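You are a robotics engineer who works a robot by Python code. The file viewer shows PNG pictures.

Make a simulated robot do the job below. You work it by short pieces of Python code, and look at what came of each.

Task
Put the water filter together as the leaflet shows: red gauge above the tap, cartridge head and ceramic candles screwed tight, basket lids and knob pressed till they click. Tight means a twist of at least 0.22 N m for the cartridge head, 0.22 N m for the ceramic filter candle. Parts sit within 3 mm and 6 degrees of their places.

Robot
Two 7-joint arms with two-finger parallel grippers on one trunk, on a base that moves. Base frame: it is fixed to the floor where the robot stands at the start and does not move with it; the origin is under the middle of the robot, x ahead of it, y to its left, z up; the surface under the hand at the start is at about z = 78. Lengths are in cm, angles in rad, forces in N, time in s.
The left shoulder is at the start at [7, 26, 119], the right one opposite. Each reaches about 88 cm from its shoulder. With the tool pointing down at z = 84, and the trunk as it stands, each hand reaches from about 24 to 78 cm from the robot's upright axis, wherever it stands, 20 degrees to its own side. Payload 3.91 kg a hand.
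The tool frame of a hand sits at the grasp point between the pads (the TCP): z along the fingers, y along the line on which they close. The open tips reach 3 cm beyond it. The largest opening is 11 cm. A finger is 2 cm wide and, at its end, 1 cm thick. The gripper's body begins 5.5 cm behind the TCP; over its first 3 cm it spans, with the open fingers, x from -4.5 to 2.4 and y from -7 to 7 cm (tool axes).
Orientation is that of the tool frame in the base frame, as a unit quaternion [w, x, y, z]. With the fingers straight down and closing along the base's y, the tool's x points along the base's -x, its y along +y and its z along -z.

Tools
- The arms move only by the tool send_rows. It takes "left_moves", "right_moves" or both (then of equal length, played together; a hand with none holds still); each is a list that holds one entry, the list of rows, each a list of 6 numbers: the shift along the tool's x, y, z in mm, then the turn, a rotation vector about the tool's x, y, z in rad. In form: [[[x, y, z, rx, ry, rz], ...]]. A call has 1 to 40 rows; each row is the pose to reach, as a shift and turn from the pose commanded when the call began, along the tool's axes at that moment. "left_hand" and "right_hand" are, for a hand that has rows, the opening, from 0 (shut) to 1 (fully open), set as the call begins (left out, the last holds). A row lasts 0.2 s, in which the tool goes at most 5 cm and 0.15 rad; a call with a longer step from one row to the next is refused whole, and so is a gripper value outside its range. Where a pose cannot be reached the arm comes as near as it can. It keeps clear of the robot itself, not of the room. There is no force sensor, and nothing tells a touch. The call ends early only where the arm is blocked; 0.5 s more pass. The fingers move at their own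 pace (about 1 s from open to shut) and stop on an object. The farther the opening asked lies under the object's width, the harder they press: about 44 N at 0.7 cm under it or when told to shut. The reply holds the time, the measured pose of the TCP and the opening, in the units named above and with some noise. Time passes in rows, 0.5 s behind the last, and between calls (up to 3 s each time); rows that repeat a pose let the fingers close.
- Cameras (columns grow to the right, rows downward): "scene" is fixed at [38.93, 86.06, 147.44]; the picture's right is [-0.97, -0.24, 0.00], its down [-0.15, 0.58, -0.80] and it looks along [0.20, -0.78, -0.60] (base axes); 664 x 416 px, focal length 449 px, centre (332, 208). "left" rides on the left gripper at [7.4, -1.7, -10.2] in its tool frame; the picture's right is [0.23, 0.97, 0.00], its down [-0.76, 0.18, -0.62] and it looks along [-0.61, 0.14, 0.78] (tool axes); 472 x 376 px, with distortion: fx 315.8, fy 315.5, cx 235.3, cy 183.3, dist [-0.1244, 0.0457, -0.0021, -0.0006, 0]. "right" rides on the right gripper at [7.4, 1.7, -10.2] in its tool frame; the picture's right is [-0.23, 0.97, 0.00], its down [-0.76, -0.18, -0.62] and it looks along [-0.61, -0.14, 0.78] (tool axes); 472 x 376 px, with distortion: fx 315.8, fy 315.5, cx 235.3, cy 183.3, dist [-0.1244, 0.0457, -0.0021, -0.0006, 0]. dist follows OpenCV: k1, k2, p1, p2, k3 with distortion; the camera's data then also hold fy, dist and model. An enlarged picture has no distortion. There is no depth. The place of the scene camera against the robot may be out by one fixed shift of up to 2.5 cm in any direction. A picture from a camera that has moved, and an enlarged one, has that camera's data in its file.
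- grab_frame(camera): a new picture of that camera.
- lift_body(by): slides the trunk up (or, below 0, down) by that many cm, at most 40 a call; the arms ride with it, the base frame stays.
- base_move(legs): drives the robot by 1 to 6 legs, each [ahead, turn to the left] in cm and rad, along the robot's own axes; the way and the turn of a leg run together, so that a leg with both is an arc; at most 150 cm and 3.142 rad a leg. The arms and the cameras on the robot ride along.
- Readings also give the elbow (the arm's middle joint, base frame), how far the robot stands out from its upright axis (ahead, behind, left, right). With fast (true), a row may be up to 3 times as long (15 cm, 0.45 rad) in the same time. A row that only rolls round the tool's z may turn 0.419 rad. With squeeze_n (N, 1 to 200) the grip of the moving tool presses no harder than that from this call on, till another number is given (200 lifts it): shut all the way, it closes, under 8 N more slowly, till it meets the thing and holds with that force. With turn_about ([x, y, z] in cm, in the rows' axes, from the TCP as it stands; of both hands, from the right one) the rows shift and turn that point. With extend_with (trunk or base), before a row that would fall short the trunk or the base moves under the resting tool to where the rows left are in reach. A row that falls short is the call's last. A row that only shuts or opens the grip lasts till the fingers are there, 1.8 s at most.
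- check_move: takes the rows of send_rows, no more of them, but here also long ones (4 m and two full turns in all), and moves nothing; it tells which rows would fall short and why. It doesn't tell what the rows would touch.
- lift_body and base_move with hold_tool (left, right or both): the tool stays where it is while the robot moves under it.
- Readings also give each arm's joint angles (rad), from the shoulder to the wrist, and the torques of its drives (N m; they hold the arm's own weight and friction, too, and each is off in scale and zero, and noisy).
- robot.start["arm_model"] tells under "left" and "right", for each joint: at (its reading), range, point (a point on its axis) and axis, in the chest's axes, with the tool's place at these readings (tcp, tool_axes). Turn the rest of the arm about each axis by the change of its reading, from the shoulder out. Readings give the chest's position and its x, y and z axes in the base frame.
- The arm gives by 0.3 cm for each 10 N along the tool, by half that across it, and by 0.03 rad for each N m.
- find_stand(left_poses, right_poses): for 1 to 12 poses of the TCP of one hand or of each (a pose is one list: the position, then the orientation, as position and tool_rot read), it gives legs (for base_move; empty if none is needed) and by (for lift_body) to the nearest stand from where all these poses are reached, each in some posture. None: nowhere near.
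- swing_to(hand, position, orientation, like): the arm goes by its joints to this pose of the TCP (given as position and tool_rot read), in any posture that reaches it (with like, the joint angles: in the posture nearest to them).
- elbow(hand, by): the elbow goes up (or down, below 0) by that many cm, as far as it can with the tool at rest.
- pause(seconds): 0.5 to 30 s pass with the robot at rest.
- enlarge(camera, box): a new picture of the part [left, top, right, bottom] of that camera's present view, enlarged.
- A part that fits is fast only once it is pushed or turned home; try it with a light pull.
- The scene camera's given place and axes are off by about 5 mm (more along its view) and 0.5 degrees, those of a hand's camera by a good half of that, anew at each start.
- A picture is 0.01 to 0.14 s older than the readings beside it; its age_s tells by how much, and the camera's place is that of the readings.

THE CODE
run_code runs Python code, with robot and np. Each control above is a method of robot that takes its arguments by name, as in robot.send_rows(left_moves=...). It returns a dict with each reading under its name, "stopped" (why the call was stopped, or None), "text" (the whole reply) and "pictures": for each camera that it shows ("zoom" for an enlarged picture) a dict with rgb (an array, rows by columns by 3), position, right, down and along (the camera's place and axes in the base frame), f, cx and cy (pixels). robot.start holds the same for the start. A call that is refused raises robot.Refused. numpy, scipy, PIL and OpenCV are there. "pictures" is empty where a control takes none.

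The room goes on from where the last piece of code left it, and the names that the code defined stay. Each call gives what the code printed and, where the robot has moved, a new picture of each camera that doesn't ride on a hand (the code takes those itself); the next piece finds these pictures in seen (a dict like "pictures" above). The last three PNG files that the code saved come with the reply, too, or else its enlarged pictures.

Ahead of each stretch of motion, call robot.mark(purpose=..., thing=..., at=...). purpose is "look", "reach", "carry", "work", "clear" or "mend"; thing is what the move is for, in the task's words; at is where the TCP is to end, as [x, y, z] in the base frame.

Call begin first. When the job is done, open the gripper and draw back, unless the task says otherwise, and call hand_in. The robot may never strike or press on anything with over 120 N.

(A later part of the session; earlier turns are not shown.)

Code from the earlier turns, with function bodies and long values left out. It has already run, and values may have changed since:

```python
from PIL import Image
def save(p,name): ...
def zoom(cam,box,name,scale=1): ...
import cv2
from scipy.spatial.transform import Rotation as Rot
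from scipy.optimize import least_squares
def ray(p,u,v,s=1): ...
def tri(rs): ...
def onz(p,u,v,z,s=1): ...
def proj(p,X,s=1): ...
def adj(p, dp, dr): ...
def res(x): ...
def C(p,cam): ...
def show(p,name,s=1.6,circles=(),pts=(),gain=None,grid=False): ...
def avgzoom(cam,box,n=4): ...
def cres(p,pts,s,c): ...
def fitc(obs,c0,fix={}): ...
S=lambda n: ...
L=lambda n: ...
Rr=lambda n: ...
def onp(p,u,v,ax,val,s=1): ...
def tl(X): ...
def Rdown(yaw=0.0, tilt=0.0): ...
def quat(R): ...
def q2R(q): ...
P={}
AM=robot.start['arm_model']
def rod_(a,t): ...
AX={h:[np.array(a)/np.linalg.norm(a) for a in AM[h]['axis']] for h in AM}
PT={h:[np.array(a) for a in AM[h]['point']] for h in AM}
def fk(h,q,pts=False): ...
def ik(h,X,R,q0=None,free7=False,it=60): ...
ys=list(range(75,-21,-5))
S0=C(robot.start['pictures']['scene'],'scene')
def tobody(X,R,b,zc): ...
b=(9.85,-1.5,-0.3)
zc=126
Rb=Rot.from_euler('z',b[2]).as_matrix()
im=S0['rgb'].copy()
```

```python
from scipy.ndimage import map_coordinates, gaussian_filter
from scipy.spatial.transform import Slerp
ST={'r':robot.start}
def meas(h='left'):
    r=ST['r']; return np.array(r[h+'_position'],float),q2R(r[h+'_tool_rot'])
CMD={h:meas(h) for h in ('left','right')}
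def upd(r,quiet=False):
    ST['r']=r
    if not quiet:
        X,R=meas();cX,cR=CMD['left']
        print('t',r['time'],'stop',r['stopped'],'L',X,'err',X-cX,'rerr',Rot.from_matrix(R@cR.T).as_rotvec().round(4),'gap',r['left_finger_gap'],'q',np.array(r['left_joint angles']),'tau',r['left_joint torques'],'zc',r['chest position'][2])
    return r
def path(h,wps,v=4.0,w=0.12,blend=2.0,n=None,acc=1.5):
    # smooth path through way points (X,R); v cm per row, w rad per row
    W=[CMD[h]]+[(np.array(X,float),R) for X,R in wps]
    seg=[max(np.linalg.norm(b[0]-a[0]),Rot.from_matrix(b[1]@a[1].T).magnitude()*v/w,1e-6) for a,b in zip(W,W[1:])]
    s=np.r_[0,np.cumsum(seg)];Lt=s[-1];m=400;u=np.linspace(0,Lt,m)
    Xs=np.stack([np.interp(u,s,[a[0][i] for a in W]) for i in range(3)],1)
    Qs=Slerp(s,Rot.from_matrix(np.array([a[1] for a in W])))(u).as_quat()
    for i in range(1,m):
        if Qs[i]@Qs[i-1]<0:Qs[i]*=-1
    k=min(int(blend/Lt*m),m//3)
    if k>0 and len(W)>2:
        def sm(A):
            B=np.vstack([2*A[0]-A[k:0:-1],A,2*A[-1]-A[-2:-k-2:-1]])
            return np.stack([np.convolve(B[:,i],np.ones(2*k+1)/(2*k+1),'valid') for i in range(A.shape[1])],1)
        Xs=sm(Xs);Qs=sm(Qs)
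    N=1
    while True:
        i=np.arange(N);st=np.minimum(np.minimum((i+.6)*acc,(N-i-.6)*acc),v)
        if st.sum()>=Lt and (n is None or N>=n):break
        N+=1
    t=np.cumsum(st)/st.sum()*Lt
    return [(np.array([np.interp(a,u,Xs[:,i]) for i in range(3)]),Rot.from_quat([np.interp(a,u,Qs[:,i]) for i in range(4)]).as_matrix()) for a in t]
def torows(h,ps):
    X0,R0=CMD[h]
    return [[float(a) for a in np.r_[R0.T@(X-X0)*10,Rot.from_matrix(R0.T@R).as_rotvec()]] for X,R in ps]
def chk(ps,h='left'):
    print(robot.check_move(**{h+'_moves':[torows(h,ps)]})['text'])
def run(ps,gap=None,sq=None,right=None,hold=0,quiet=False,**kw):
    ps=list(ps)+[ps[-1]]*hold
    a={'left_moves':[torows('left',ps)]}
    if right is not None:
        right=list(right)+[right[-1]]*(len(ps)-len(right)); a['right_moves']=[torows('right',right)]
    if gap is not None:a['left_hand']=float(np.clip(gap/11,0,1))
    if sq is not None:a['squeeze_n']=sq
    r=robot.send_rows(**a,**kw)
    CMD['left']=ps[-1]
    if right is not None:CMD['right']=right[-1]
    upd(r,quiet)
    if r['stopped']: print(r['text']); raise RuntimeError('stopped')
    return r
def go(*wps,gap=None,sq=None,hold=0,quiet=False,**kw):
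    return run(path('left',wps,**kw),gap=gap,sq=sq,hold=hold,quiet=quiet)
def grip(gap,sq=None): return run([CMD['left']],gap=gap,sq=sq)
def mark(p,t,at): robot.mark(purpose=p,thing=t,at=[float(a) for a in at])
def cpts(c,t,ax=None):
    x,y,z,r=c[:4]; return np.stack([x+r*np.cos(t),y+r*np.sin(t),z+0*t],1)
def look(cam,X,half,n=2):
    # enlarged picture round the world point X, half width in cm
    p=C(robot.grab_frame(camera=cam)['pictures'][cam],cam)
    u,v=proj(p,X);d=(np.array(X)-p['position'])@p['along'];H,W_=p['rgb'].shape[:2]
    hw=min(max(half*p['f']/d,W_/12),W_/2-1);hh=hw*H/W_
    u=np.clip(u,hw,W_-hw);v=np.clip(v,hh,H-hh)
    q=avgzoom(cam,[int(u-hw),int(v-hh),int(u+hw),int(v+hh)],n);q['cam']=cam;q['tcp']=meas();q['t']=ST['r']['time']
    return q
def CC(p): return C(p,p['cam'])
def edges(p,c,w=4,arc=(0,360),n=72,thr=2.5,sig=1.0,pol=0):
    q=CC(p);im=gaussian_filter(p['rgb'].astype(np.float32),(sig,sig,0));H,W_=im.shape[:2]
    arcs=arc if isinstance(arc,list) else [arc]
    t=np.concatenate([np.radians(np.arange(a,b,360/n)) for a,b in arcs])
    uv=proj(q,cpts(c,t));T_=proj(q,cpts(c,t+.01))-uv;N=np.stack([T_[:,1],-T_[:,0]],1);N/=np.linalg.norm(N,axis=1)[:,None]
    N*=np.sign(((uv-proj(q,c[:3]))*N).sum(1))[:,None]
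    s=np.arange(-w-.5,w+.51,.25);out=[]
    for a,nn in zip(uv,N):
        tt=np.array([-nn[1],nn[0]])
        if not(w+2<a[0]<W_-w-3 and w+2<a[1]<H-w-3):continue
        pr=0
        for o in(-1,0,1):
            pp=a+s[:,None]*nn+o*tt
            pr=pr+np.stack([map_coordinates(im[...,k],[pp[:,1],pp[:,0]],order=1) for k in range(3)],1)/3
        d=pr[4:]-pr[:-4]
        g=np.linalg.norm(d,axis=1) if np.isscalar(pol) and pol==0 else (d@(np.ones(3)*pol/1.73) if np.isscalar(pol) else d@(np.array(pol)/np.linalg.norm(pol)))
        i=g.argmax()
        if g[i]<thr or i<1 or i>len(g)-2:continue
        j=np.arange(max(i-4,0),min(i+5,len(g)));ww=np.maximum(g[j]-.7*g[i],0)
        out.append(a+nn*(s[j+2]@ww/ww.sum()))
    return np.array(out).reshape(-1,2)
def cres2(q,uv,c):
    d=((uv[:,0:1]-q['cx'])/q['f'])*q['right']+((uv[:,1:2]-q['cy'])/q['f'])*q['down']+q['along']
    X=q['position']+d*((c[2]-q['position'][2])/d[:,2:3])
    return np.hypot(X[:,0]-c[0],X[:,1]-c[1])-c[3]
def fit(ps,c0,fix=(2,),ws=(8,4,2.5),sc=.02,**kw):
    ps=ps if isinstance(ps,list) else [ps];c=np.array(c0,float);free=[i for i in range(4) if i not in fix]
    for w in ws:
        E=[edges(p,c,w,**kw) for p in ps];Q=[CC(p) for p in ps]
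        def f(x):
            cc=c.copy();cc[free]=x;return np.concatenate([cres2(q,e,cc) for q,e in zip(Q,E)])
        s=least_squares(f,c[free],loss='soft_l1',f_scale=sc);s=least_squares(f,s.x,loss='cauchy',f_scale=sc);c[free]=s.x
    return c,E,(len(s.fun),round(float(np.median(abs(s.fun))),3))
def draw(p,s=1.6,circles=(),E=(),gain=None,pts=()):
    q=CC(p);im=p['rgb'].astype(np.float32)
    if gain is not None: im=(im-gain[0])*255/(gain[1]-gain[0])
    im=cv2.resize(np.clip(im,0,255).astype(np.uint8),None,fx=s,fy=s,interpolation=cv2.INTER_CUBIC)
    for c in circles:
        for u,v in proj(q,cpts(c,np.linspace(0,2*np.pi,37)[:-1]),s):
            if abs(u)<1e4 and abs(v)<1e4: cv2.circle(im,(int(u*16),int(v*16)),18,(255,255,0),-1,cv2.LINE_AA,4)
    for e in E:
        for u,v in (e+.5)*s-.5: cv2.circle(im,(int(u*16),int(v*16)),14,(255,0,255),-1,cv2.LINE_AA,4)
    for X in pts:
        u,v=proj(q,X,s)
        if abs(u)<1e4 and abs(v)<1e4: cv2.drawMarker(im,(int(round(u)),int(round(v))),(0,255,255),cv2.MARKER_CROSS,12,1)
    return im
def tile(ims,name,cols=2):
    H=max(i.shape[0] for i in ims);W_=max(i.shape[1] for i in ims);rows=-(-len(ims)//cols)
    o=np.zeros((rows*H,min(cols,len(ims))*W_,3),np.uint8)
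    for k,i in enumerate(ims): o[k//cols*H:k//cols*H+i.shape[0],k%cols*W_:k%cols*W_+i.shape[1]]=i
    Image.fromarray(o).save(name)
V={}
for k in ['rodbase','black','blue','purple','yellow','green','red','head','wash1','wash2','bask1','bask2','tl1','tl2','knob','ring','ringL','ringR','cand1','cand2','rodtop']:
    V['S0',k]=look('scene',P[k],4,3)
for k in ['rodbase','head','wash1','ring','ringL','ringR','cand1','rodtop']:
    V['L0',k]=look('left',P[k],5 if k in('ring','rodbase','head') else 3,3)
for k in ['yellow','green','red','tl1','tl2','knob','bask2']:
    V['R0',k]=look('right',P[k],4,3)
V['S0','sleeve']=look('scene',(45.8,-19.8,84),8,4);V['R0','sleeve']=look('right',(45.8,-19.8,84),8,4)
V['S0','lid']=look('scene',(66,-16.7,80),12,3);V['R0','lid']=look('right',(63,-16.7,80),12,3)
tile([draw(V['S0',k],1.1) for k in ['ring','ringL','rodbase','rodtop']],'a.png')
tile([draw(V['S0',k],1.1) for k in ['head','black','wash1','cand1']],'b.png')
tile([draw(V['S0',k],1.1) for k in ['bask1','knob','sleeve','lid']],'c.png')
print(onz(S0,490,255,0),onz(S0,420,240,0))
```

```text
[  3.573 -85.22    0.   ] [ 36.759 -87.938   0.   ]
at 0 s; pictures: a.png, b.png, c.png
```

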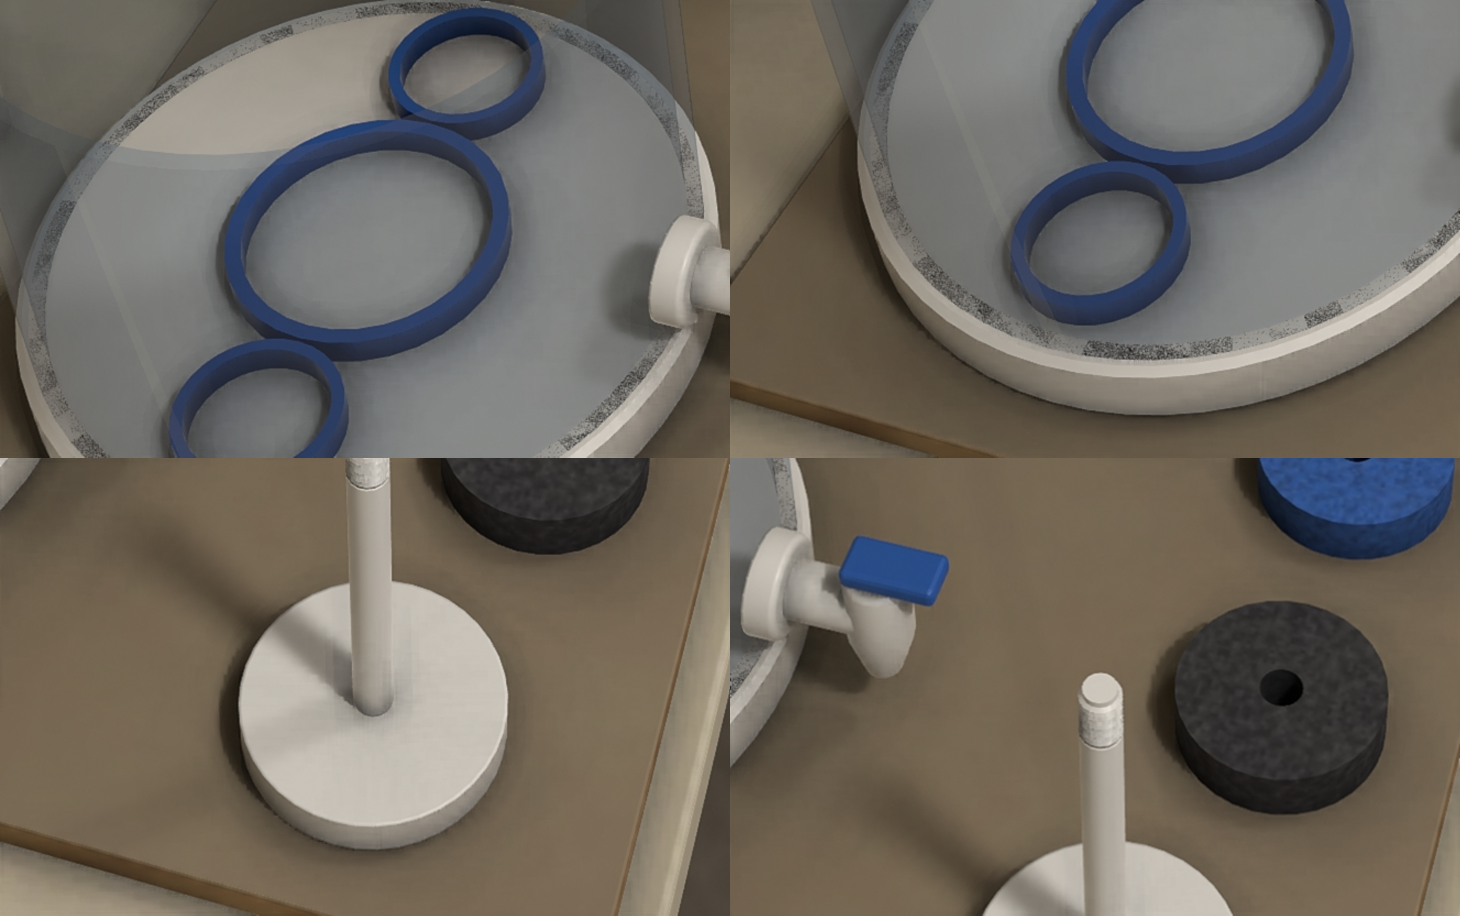

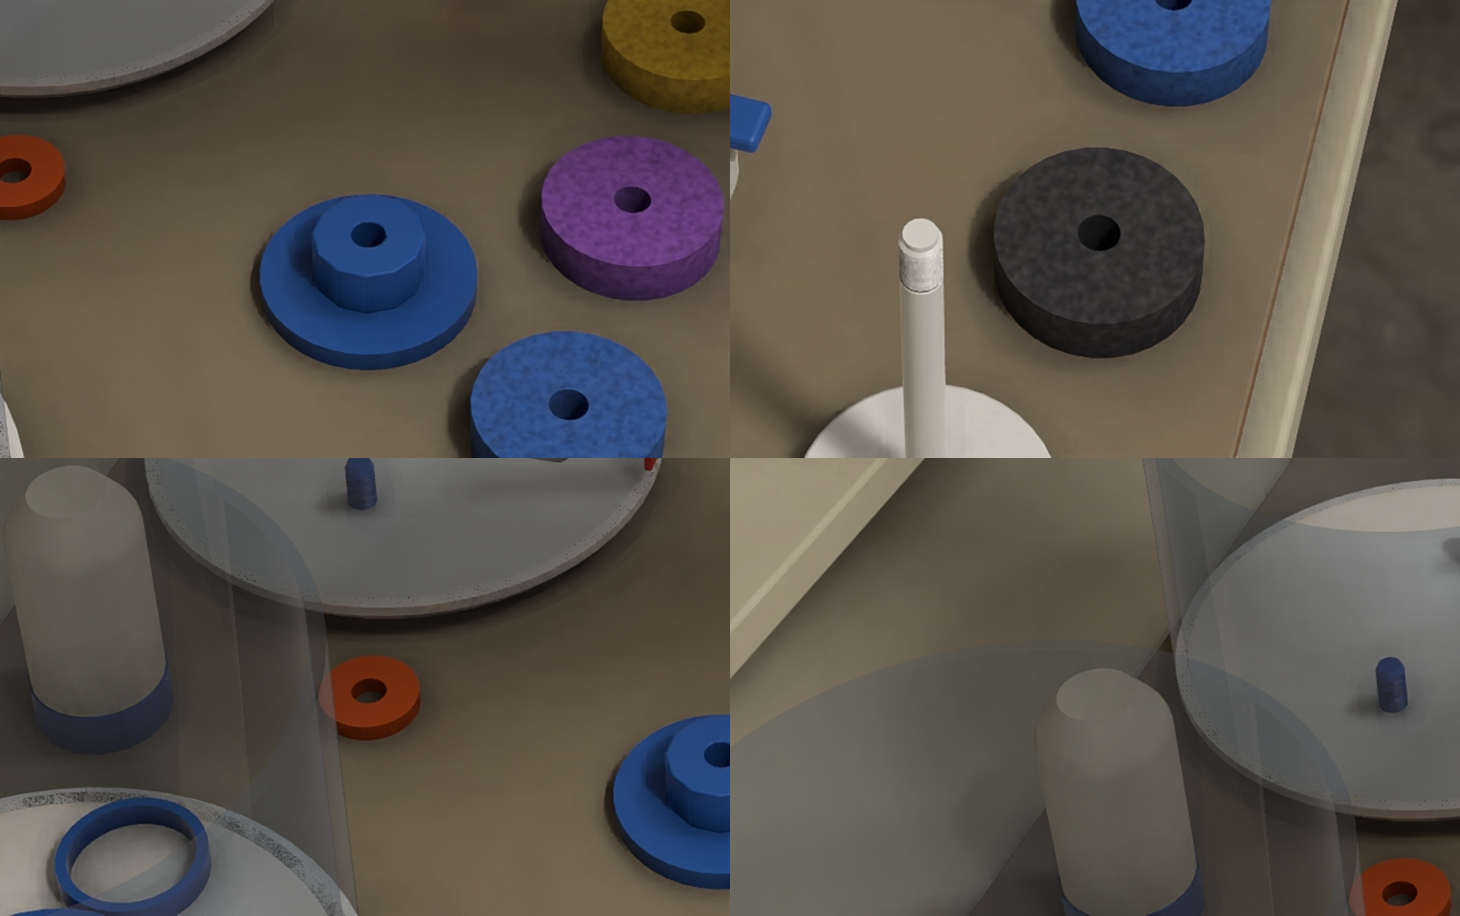

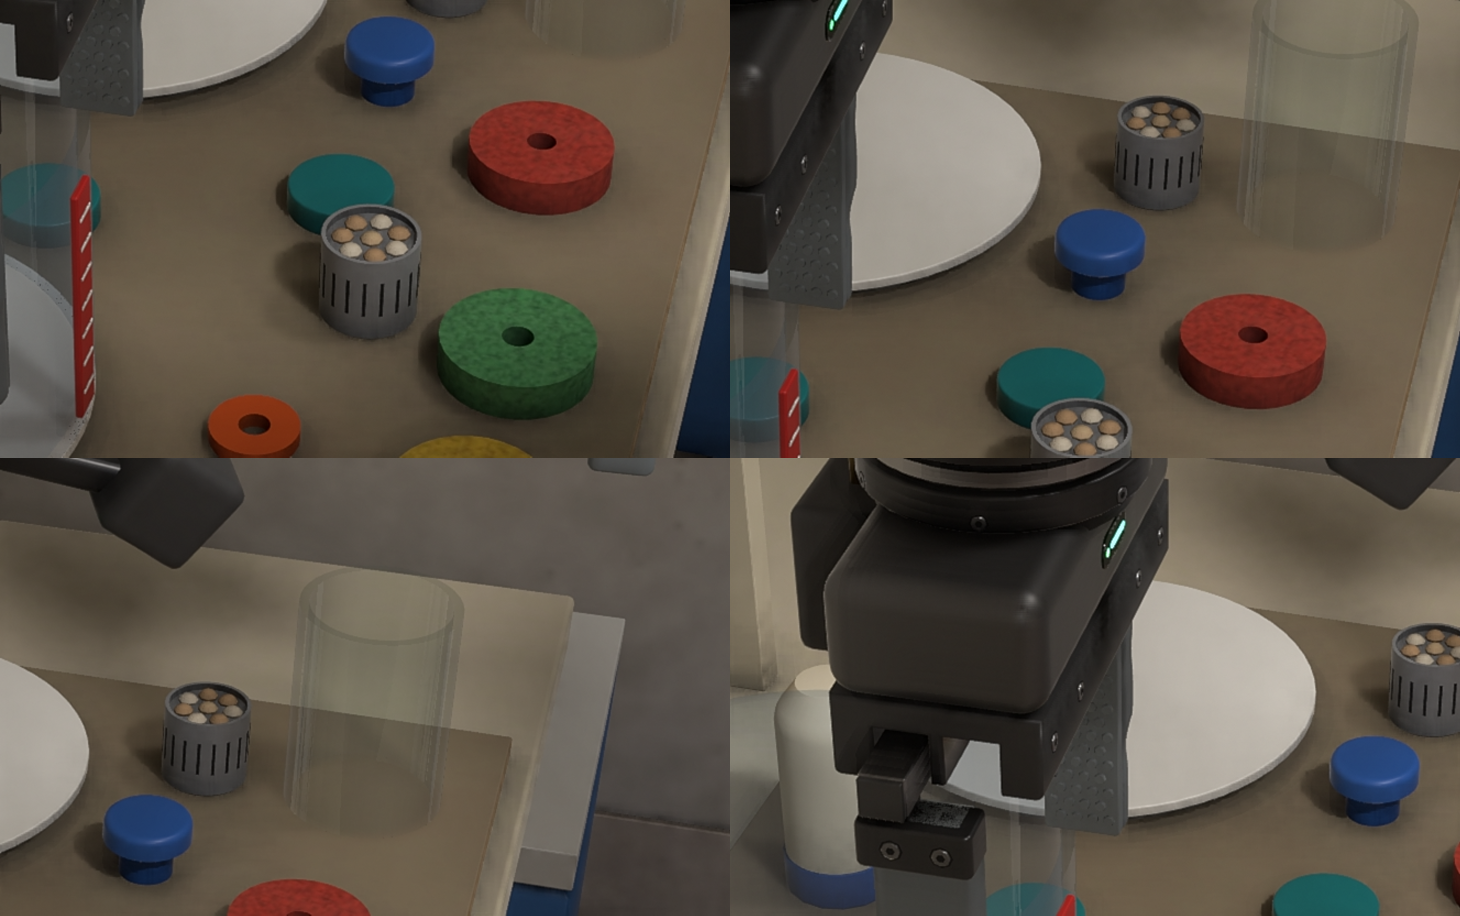

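```python
mark('reach','cartridge rod with its foot',(49.5,46.5,91.4))
r=robot.base_move(legs=[[8.5,-0.3]]);print(r['text'])
r=robot.lift_body(by=7);print(r['text']);ST['r']=r
for h in CMD: CMD[h]=meas(h)
p=robot.grab_frame(camera='left')['pictures']['left'];save(p,'a.png')
p=robot.grab_frame(camera='right')['pictures']['right'];save(p,'b.png')
```

```text
time: 1.8
left_position: [70.2, 12.44, 105.77]
left_tool_rot: [-0.001, 0.149, 0.989, 0.001]
left_finger_gap: 10.98
left_joint angles: [2.066, 0.628, -1.965, 1.628, -1.461, 0.389, 2.513]
left_joint torques: [19.07, -2.86, 6.65, -0.76, -0.08, 0.05, -0.1]
left_elbow: [56.16, 31.94, 133.15]
right_position: [41.24, -21.94, 105.59]
right_tool_rot: [-0.001, 0.149, 0.989, 0.0]
right_finger_gap: 11.0
right_joint angles: [1.951, 0.286, -1.497, 2.281, -1.461, 0.393, -2.683]
right_joint torques: [18.51, 0.66, 3.44, -2.92, 0.47, -0.15, 0.48]
right_elbow: [38.24, -45.64, 133.23]
trunk travel left (down, up): [-70.0, 24.0]
robot x, y, heading: [8.32, -1.36, -0.297]
stands out: [60.5, 28.4, 53.9, 40.7]
chest position: [8.4, -1.34, 118.89]
chest axes: [[0.9561, -0.293, -0.0011], [0.293, 0.9561, 0.0006], [0.0009, -0.0009, 1.0]]
time: 3.3
left_position: [70.13, 12.53, 112.93]
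left_tool_rot: [-0.001, 0.148, 0.989, 0.0]
left_finger_gap: 10.98
left_joint angles: [2.068, 0.627, -1.965, 1.628, -1.461, 0.393, 2.513]
left_joint torques: [20.09, -2.04, 6.86, -0.84, 0.1, 0.14, -0.06]
left_elbow: [56.13, 32.26, 140.33]
right_position: [41.1, -21.64, 112.76]
right_tool_rot: [-0.001, 0.149, 0.989, 0.0]
right_finger_gap: 11.0
right_joint angles: [1.955, 0.286, -1.497, 2.279, -1.459, 0.396, -2.684]
right_joint torques: [18.43, 1.22, 3.59, -2.92, 0.37, -0.11, 0.44]
right_elbow: [38.2, -45.71, 139.96]
trunk travel left (down, up): [-77.0, 17.0]
robot x, y, heading: [8.31, -1.36, -0.297]
stands out: [60.4, 28.4, 53.9, 40.6]
chest position: [8.5, -1.23, 125.85]
chest axes: [[0.9561, -0.2931, -0.0005], [0.2931, 0.9561, -0.0002], [0.0005, 0.0, 1.0]]
at 3 s; pictures: scene, a.png, b.png
```

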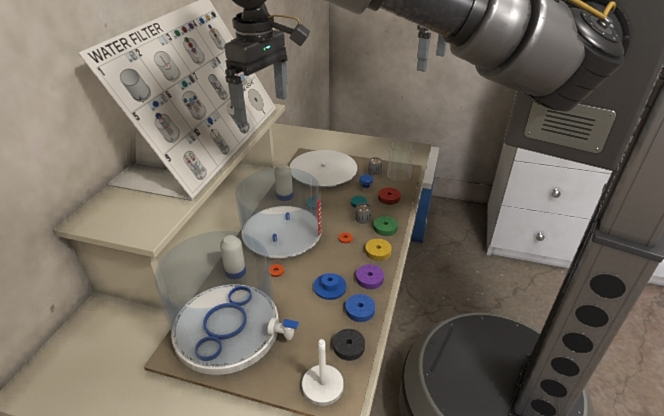

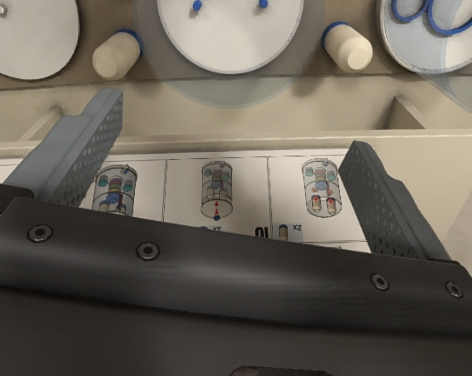

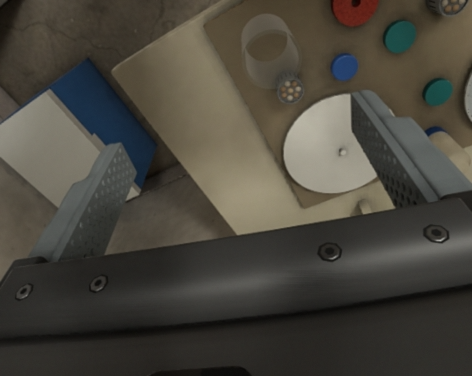

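```python
P['stud1']=np.array([68.45,16.0,82.05]);P['stud2']=np.array([68.18,8.02,82.05]);P['peg']=np.array([66,-16.7,81.2]);P['sleeve']=np.array([45.8,-19.8,88])
for k in ['stud1','stud2','cand1','cand2','peg','ring','ringR']: V['L1',k]=look('left',P[k],4,3)
V['L1','up']=look('left',(69,12,82),12,3)
for k in ['bask2','knob','red','tl1','tl2','bask1','peg','sleeve']: V['R1',k]=look('right',P[k],5,3)
for k in ['stud1','stud2','cand2','peg','tl2']: V['S1',k]=look('scene',P[k],4,3)
V['S1','up']=look('scene',(68.3,12,86),15,4);V['S1','lid']=look('scene',(66,-16.7,80),12,3)
V['S1','grip']=look('scene',meas()[0],8,3)
tile([draw(V['S1',k],1.1) for k in ['up','peg','cand2','stud1']],'a.png')
tile([draw(V['L1',k],1.3) for k in ['up','peg','cand2','stud1']],'b.png')
p=avgzoom('left',[80,150,360,240]);Image.fromarray(p['rgb'].astype(np.uint8)).rotate(180).resize((1416,1128),Image.LANCZOS).crop((0,300,1416,850)).save('c.png')
```

```text
at 3 s; pictures: a.png, b.png, c.png
```

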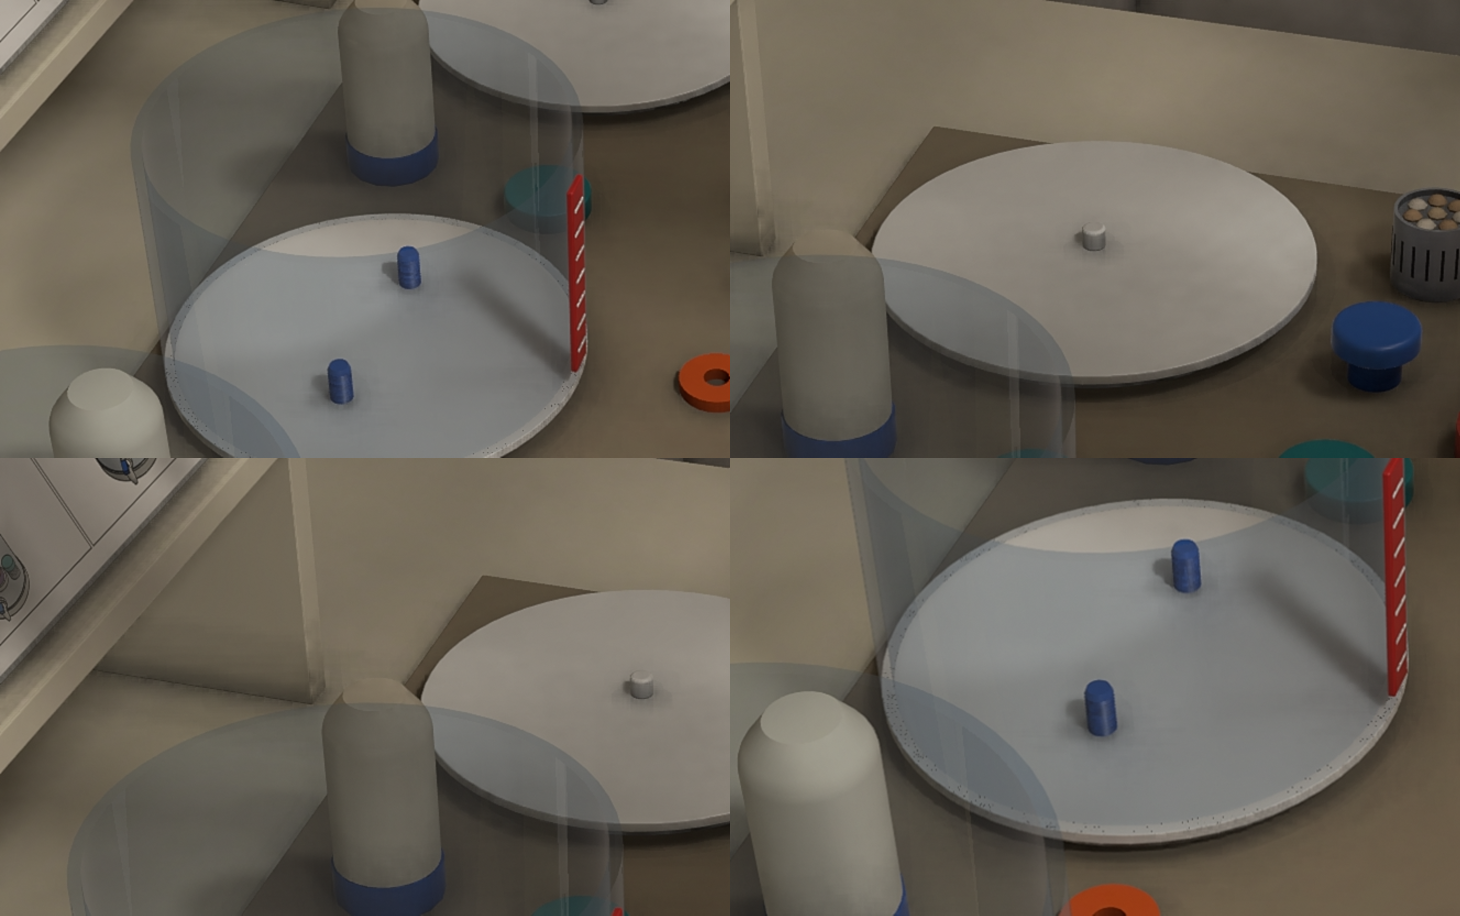

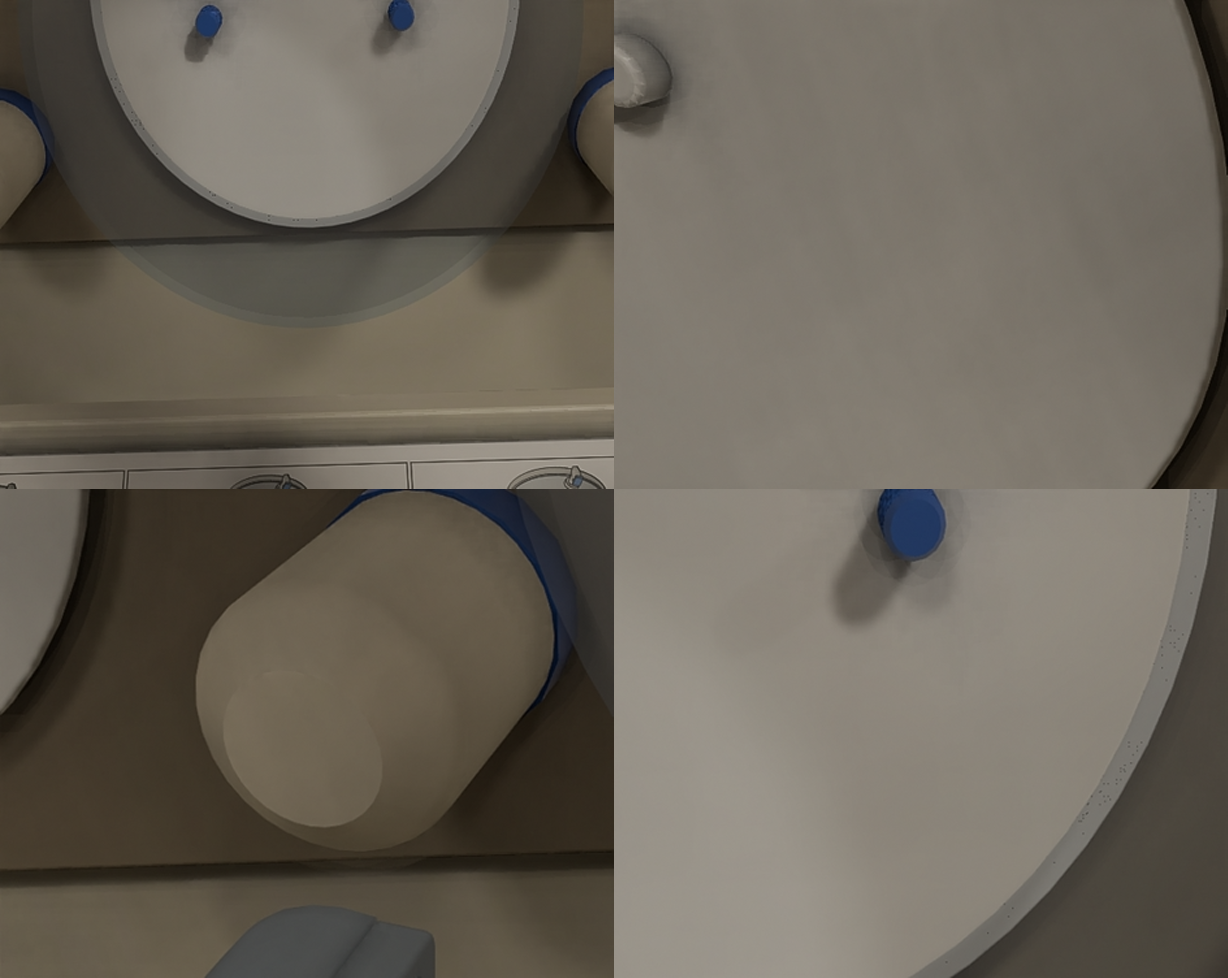

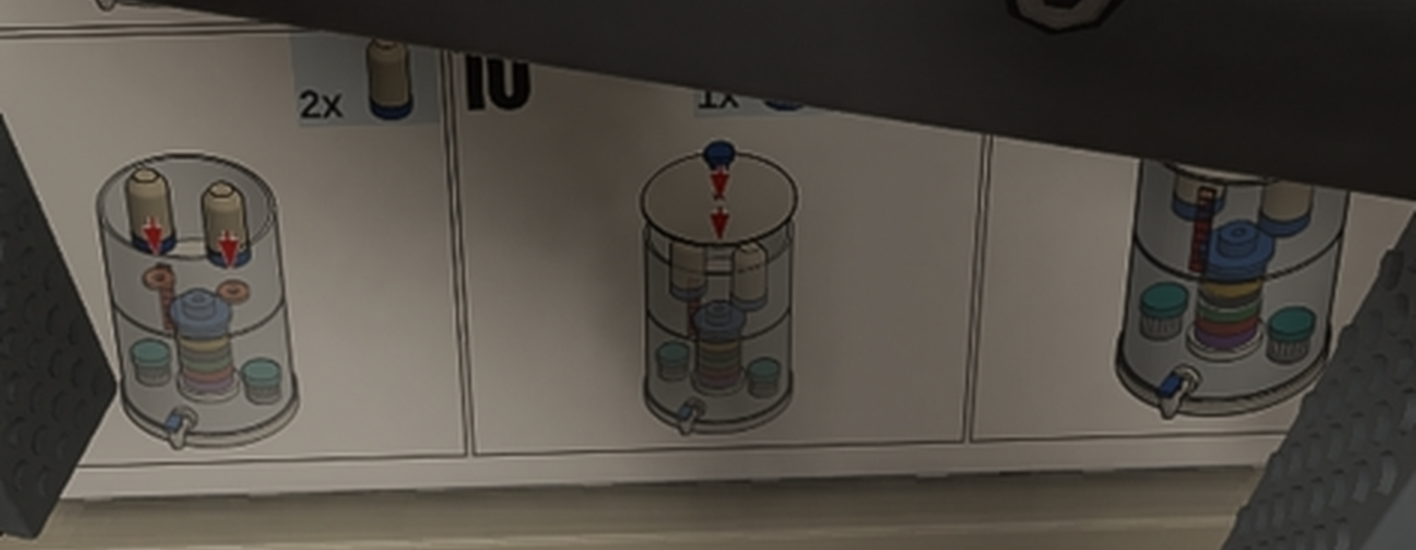

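```python
ps=path('left',[((58,36,106),Rdown(-0.1)),((49.5,46.56,98.5),Rdown(0))],blend=8)
pr=path('right',[((30,-45,110),Rdown(-0.3))],n=len(ps))
print(len(ps),len(pr))
t=robot.check_move(left_moves=[torows('left',ps)],right_moves=[torows('right',pr)])['text'];print(t)
```

```text
14 14
left hand would fall short: row 10, 11, 12, 13, 14 (row 10: joint 3, 5 at its end (1 is at the shoulder); short by 3.9 cm and 0.017 rad; another posture of the arm reaches the last pose; with extend_with the robot looks for a place from which the rows are in reach)
right hand would fall short: row 9, 10, 11, 12, 13, 14 (row 9: joint 3, 4, 7 at its end (1 is at the shoulder); short by 1.6 cm and 0.0 rad; another posture of the arm reaches the last pose; with extend_with the robot looks for a place from which the rows are in reach)
at 3 s; pictures: scene
```

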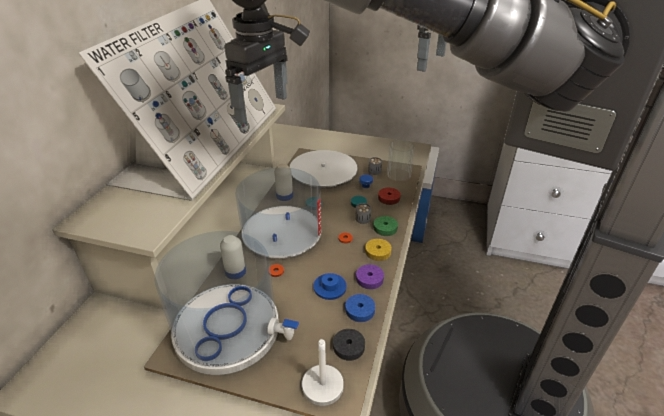

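```python
b=(8.4,-1.3,-0.297)
def track(pts,zc,q=None,h='left'):
    q=np.array(ST['r'][h+'_joint angles']) if q is None else q;worst=0;out=[]
    for a,c in zip(pts,pts[1:]):
        n=int(np.linalg.norm(np.array(a)-c)/2)+1;w=0
        for t in np.linspace(0,1,n+1)[1:]:
            q,e=ik(h,*tobody(np.array(a)*(1-t)+np.array(c)*t,Rdown(0),b,zc),q0=q,free7=True,it=40);w=max(w,e)
        out.append(round(float(w),1))
    return out,q
TK=(69.2,39.75)
for zc in (126,131,135,139):
    print(zc)
    o,q=track([(70,12.5,113),(60,36,104),(49.5,46.5,98),(49.5,46.5,90.5),(50,46.5,97),(56,44,108),TK+(108,),TK+(92,),TK+(102,),(56,30,100),(46.4,21,88),(46.4,21,82),(46.4,21,87),(55,29,101),TK+(101,),(55,38,100),(47,38,89),(47,38,82)],zc);print(' near',o)
    o,q=track([TK+(101,),(55,20,101),(46.8,-8,90),(46.8,-8,82),(45.8,-19.8,96),(45.8,-19.8,88),(46,-19,100),(60,25,106),TK+(106,),(52.6,-19.7,95),(52.6,-19.7,84),(64.3,-.5,82),(72.8,-2,88),(72.8,-2,104),(69,30,119),(69,44,119),(66.4,-16.7,100),(66.4,-16.7,83)],zc,q);print(' far',o)
```

```text
126
 near [0.0, 5.4, 0.0, 0.0, 0.0, 0.0, 0.0, 0.0, 0.0, 2.6, 7.6, 6.1, 1.7, 0.0, 0.0, 0.0, 0.3]
 far [0.0, 18.1, 22.8, 24.7, 28.1, 27.4, 21.3, 0.0, 24.0, 29.1, 27.9, 16.9, 15.0, 8.1, 0.0, 20.4, 27.7]
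131
 near [0.0, 0.0, 0.0, 0.0, 0.0, 0.0, 0.9, 0.0, 0.0, 6.7, 12.2, 10.5, 5.9, 0.0, 0.0, 0.0, 5.8]
 far [0.0, 21.1, 25.9, 26.8, 30.4, 29.6, 22.9, 0.0, 26.2, 31.9, 30.8, 20.4, 18.2, 9.4, 0.0, 22.1, 30.7]
135
 near [0.0, 0.0, 0.0, 0.0, 0.0, 0.0, 4.7, 3.2, 0.0, 10.2, 15.9, 14.3, 9.4, 0.0, 0.0, 2.8, 9.9]
 far [0.0, 23.5, 28.8, 28.6, 32.8, 31.7, 24.6, 0.0, 28.2, 34.3, 33.3, 23.5, 20.7, 10.9, 0.0, 23.8, 33.2]
139
 near [0.0, 0.0, 0.0, 0.0, 0.0, 0.0, 0.0, 0.0, 0.0, 0.0, 0.0, 0.0, 0.0, 0.0, 0.0, 0.0, 0.0]
 far [0.0, 0.0, 0.0, 0.0, 0.0, 0.0, 0.0, 0.0, 0.0, 0.0, 0.0, 0.0, 0.0, 0.0, 0.0, 0.0, 2.0]
at 3 s; pictures: none, as the robot has not moved
```

```python
r=robot.lift_body(by=12,hold_tool='both');print(r['text']);ST['r']=r
for h in CMD: CMD[h]=meas(h)
ps=path('left',[((58,36,105),Rdown(-0.1)),((49.5,46.56,98.5),Rdown(0))],blend=8)
pr=path('right',[((33,-45,106),Rdown(-0.6))],n=len(ps))
t=robot.check_move(left_moves=[torows('left',ps)],right_moves=[torows('right',pr)])['text'];print(t)
```

```text
time: 5.6
left_position: [70.17, 12.55, 112.91]
left_tool_rot: [-0.001, 0.148, 0.989, 0.0]
left_finger_gap: 10.98
left_joint angles: [1.85, 0.649, -2.009, 1.66, -1.286, 0.197, 2.56]
left_joint torques: [19.37, -1.81, 6.95, -0.32, 0.01, -0.02, -0.06]
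left_elbow: [58.42, 32.33, 145.51]
right_position: [41.07, -21.63, 112.76]
right_tool_rot: [0.0, 0.149, 0.989, 0.0]
right_finger_gap: 11.0
right_joint angles: [1.702, 0.248, -1.672, 2.278, -1.435, 0.052, -2.686]
right_joint torques: [19.13, 0.54, 3.92, 0.1, 0.32, -0.16, 0.57]
right_elbow: [40.98, -44.84, 142.3]
trunk travel left (down, up): [-89.0, 5.0]
robot x, y, heading: [8.31, -1.36, -0.297]
stands out: [60.4, 28.4, 54.8, 39.3]
chest position: [8.27, -1.17, 137.78]
chest axes: [[0.9561, -0.2931, -0.0003], [0.2931, 0.9561, -0.0002], [0.0003, 0.0001, 1.0]]
right hand would fall short: row 12, 13, 14 (row 12: joint 5, 7 at its end (1 is at the shoulder); short by 0.9 cm and 0.0 rad; the last pose is in reach with the trunk moved by -10.0 cm; with extend_with the robot looks for a place from which the rows are in reach)
at 6 s; pictures: scene
```

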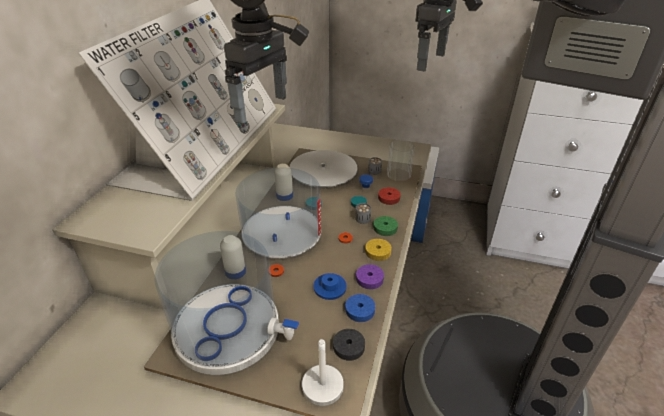

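```python
pr=path('right',[((33,-45,106),Rdown(-1.1))],n=len(ps))
t=robot.check_move(left_moves=[torows('left',ps)],right_moves=[torows('right',pr)])['text'];print(t)
if 'short' not in t:
    mark('reach','cartridge rod with its foot',(49.5,46.56,90.5))
    r=run(ps,gap=5.5,right=pr)
    save(robot.grab_frame(camera='left')['pictures']['left'],'a.png')
    for k in ['rodbase','rodtop','ring','ringL','ringR','black','blue']: V['L2',k]=look('left',P[k],5 if k in('ring','rodbase') else 3.5,3)
    tile([draw(V['L2',k],1.3,pts=[P[k]]) for k in ['rodbase','rodtop','ring','black']],'b.png')
```

```text
every row is in reach
t 8.8 stop None L [49.57 46.56 98.53] err [0.07 0.   0.03] rerr [ 0.    -0.002 -0.002] gap 5.52 q [ 1.717  1.686 -2.22   1.988 -1.108 -0.213  2.122] tau [2.71, -2.16, 5.39, 1.67, 0.25, -0.08, 0.01] zc 138.12
at 9 s; pictures: scene, a.png, b.png
```

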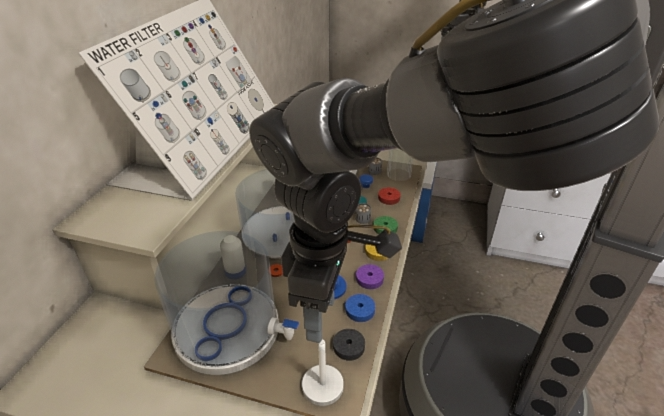

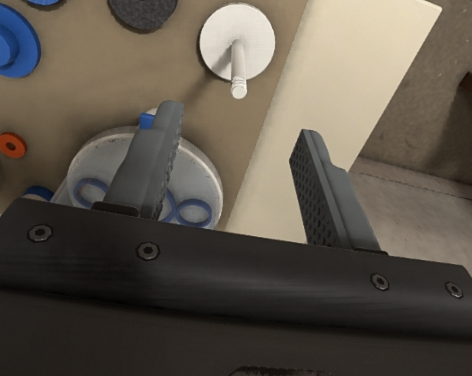

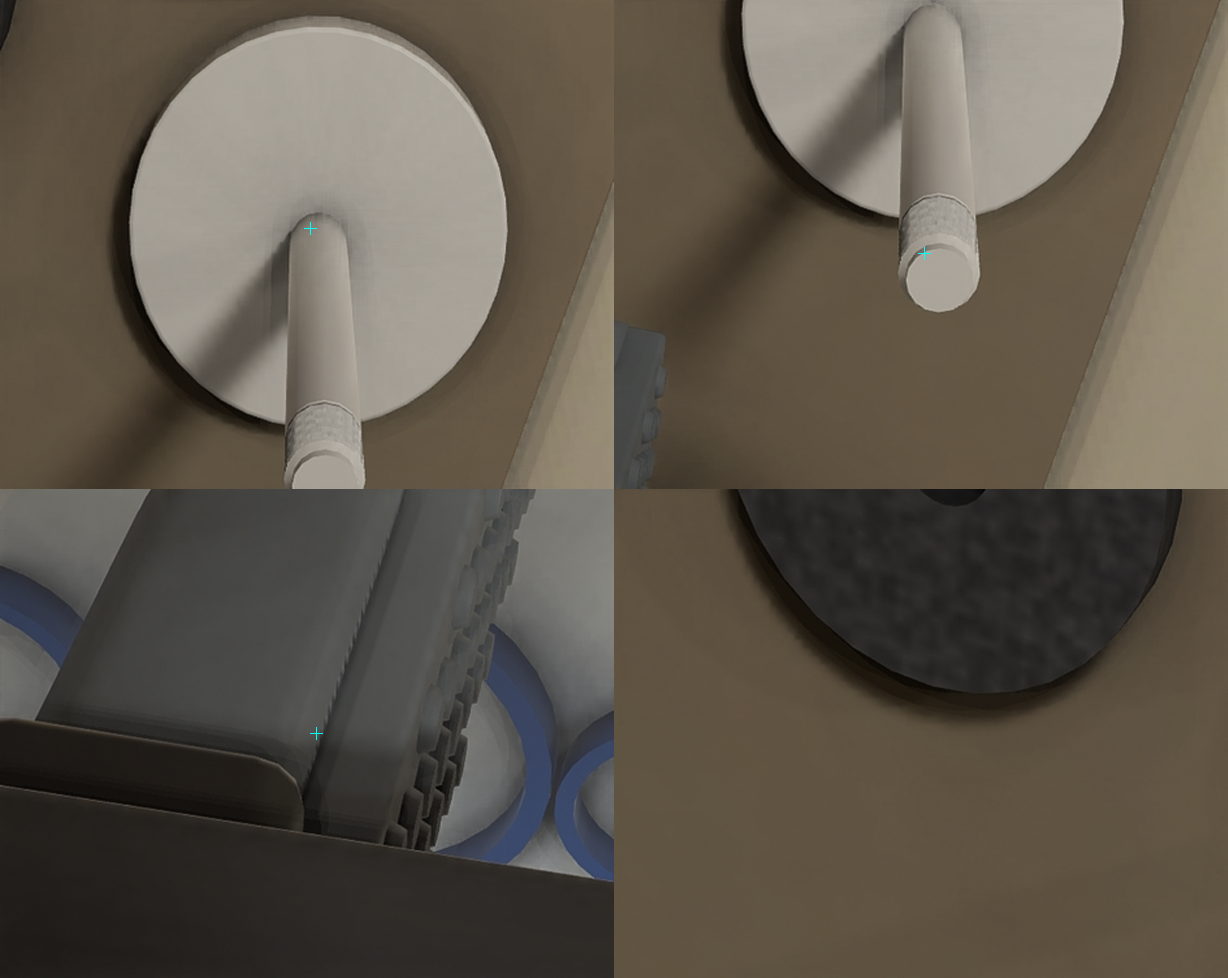

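```python
def lookbox(cam,box,n=2):
    q=avgzoom(cam,box,n);q['cam']=cam;q['tcp']=meas();q['t']=ST['r']['time'];q['gap']=ST['r']['left_finger_gap'];return q
V['L2','fa']=lookbox('left',[135,85,215,148]);V['L2','fb']=lookbox('left',[265,115,345,178])
V['L2','sa']=lookbox('left',[20,190,170,290]);V['L2','sb']=lookbox('left',[352,240,472,330])
tile([draw(V['L2',k],1.5,gain=(0,150)) for k in ['fa','fb','sa','sb']],'a.png')
V['S2','grip']=look('scene',meas()[0]+[0,0,2],4,3)
tile([draw(V['S2','grip'],2,gain=(0,150))],'b.png')
for k in ['wash1','head']: V['L2',k]=look('left',P[k],3.5,3)
tile([draw(V['L2',k],1.3,pts=[P[k]]) for k in ['wash1','head','ringL','ringR']],'c.png')
```

```text
at 9 s; pictures: a.png, b.png, c.png
```

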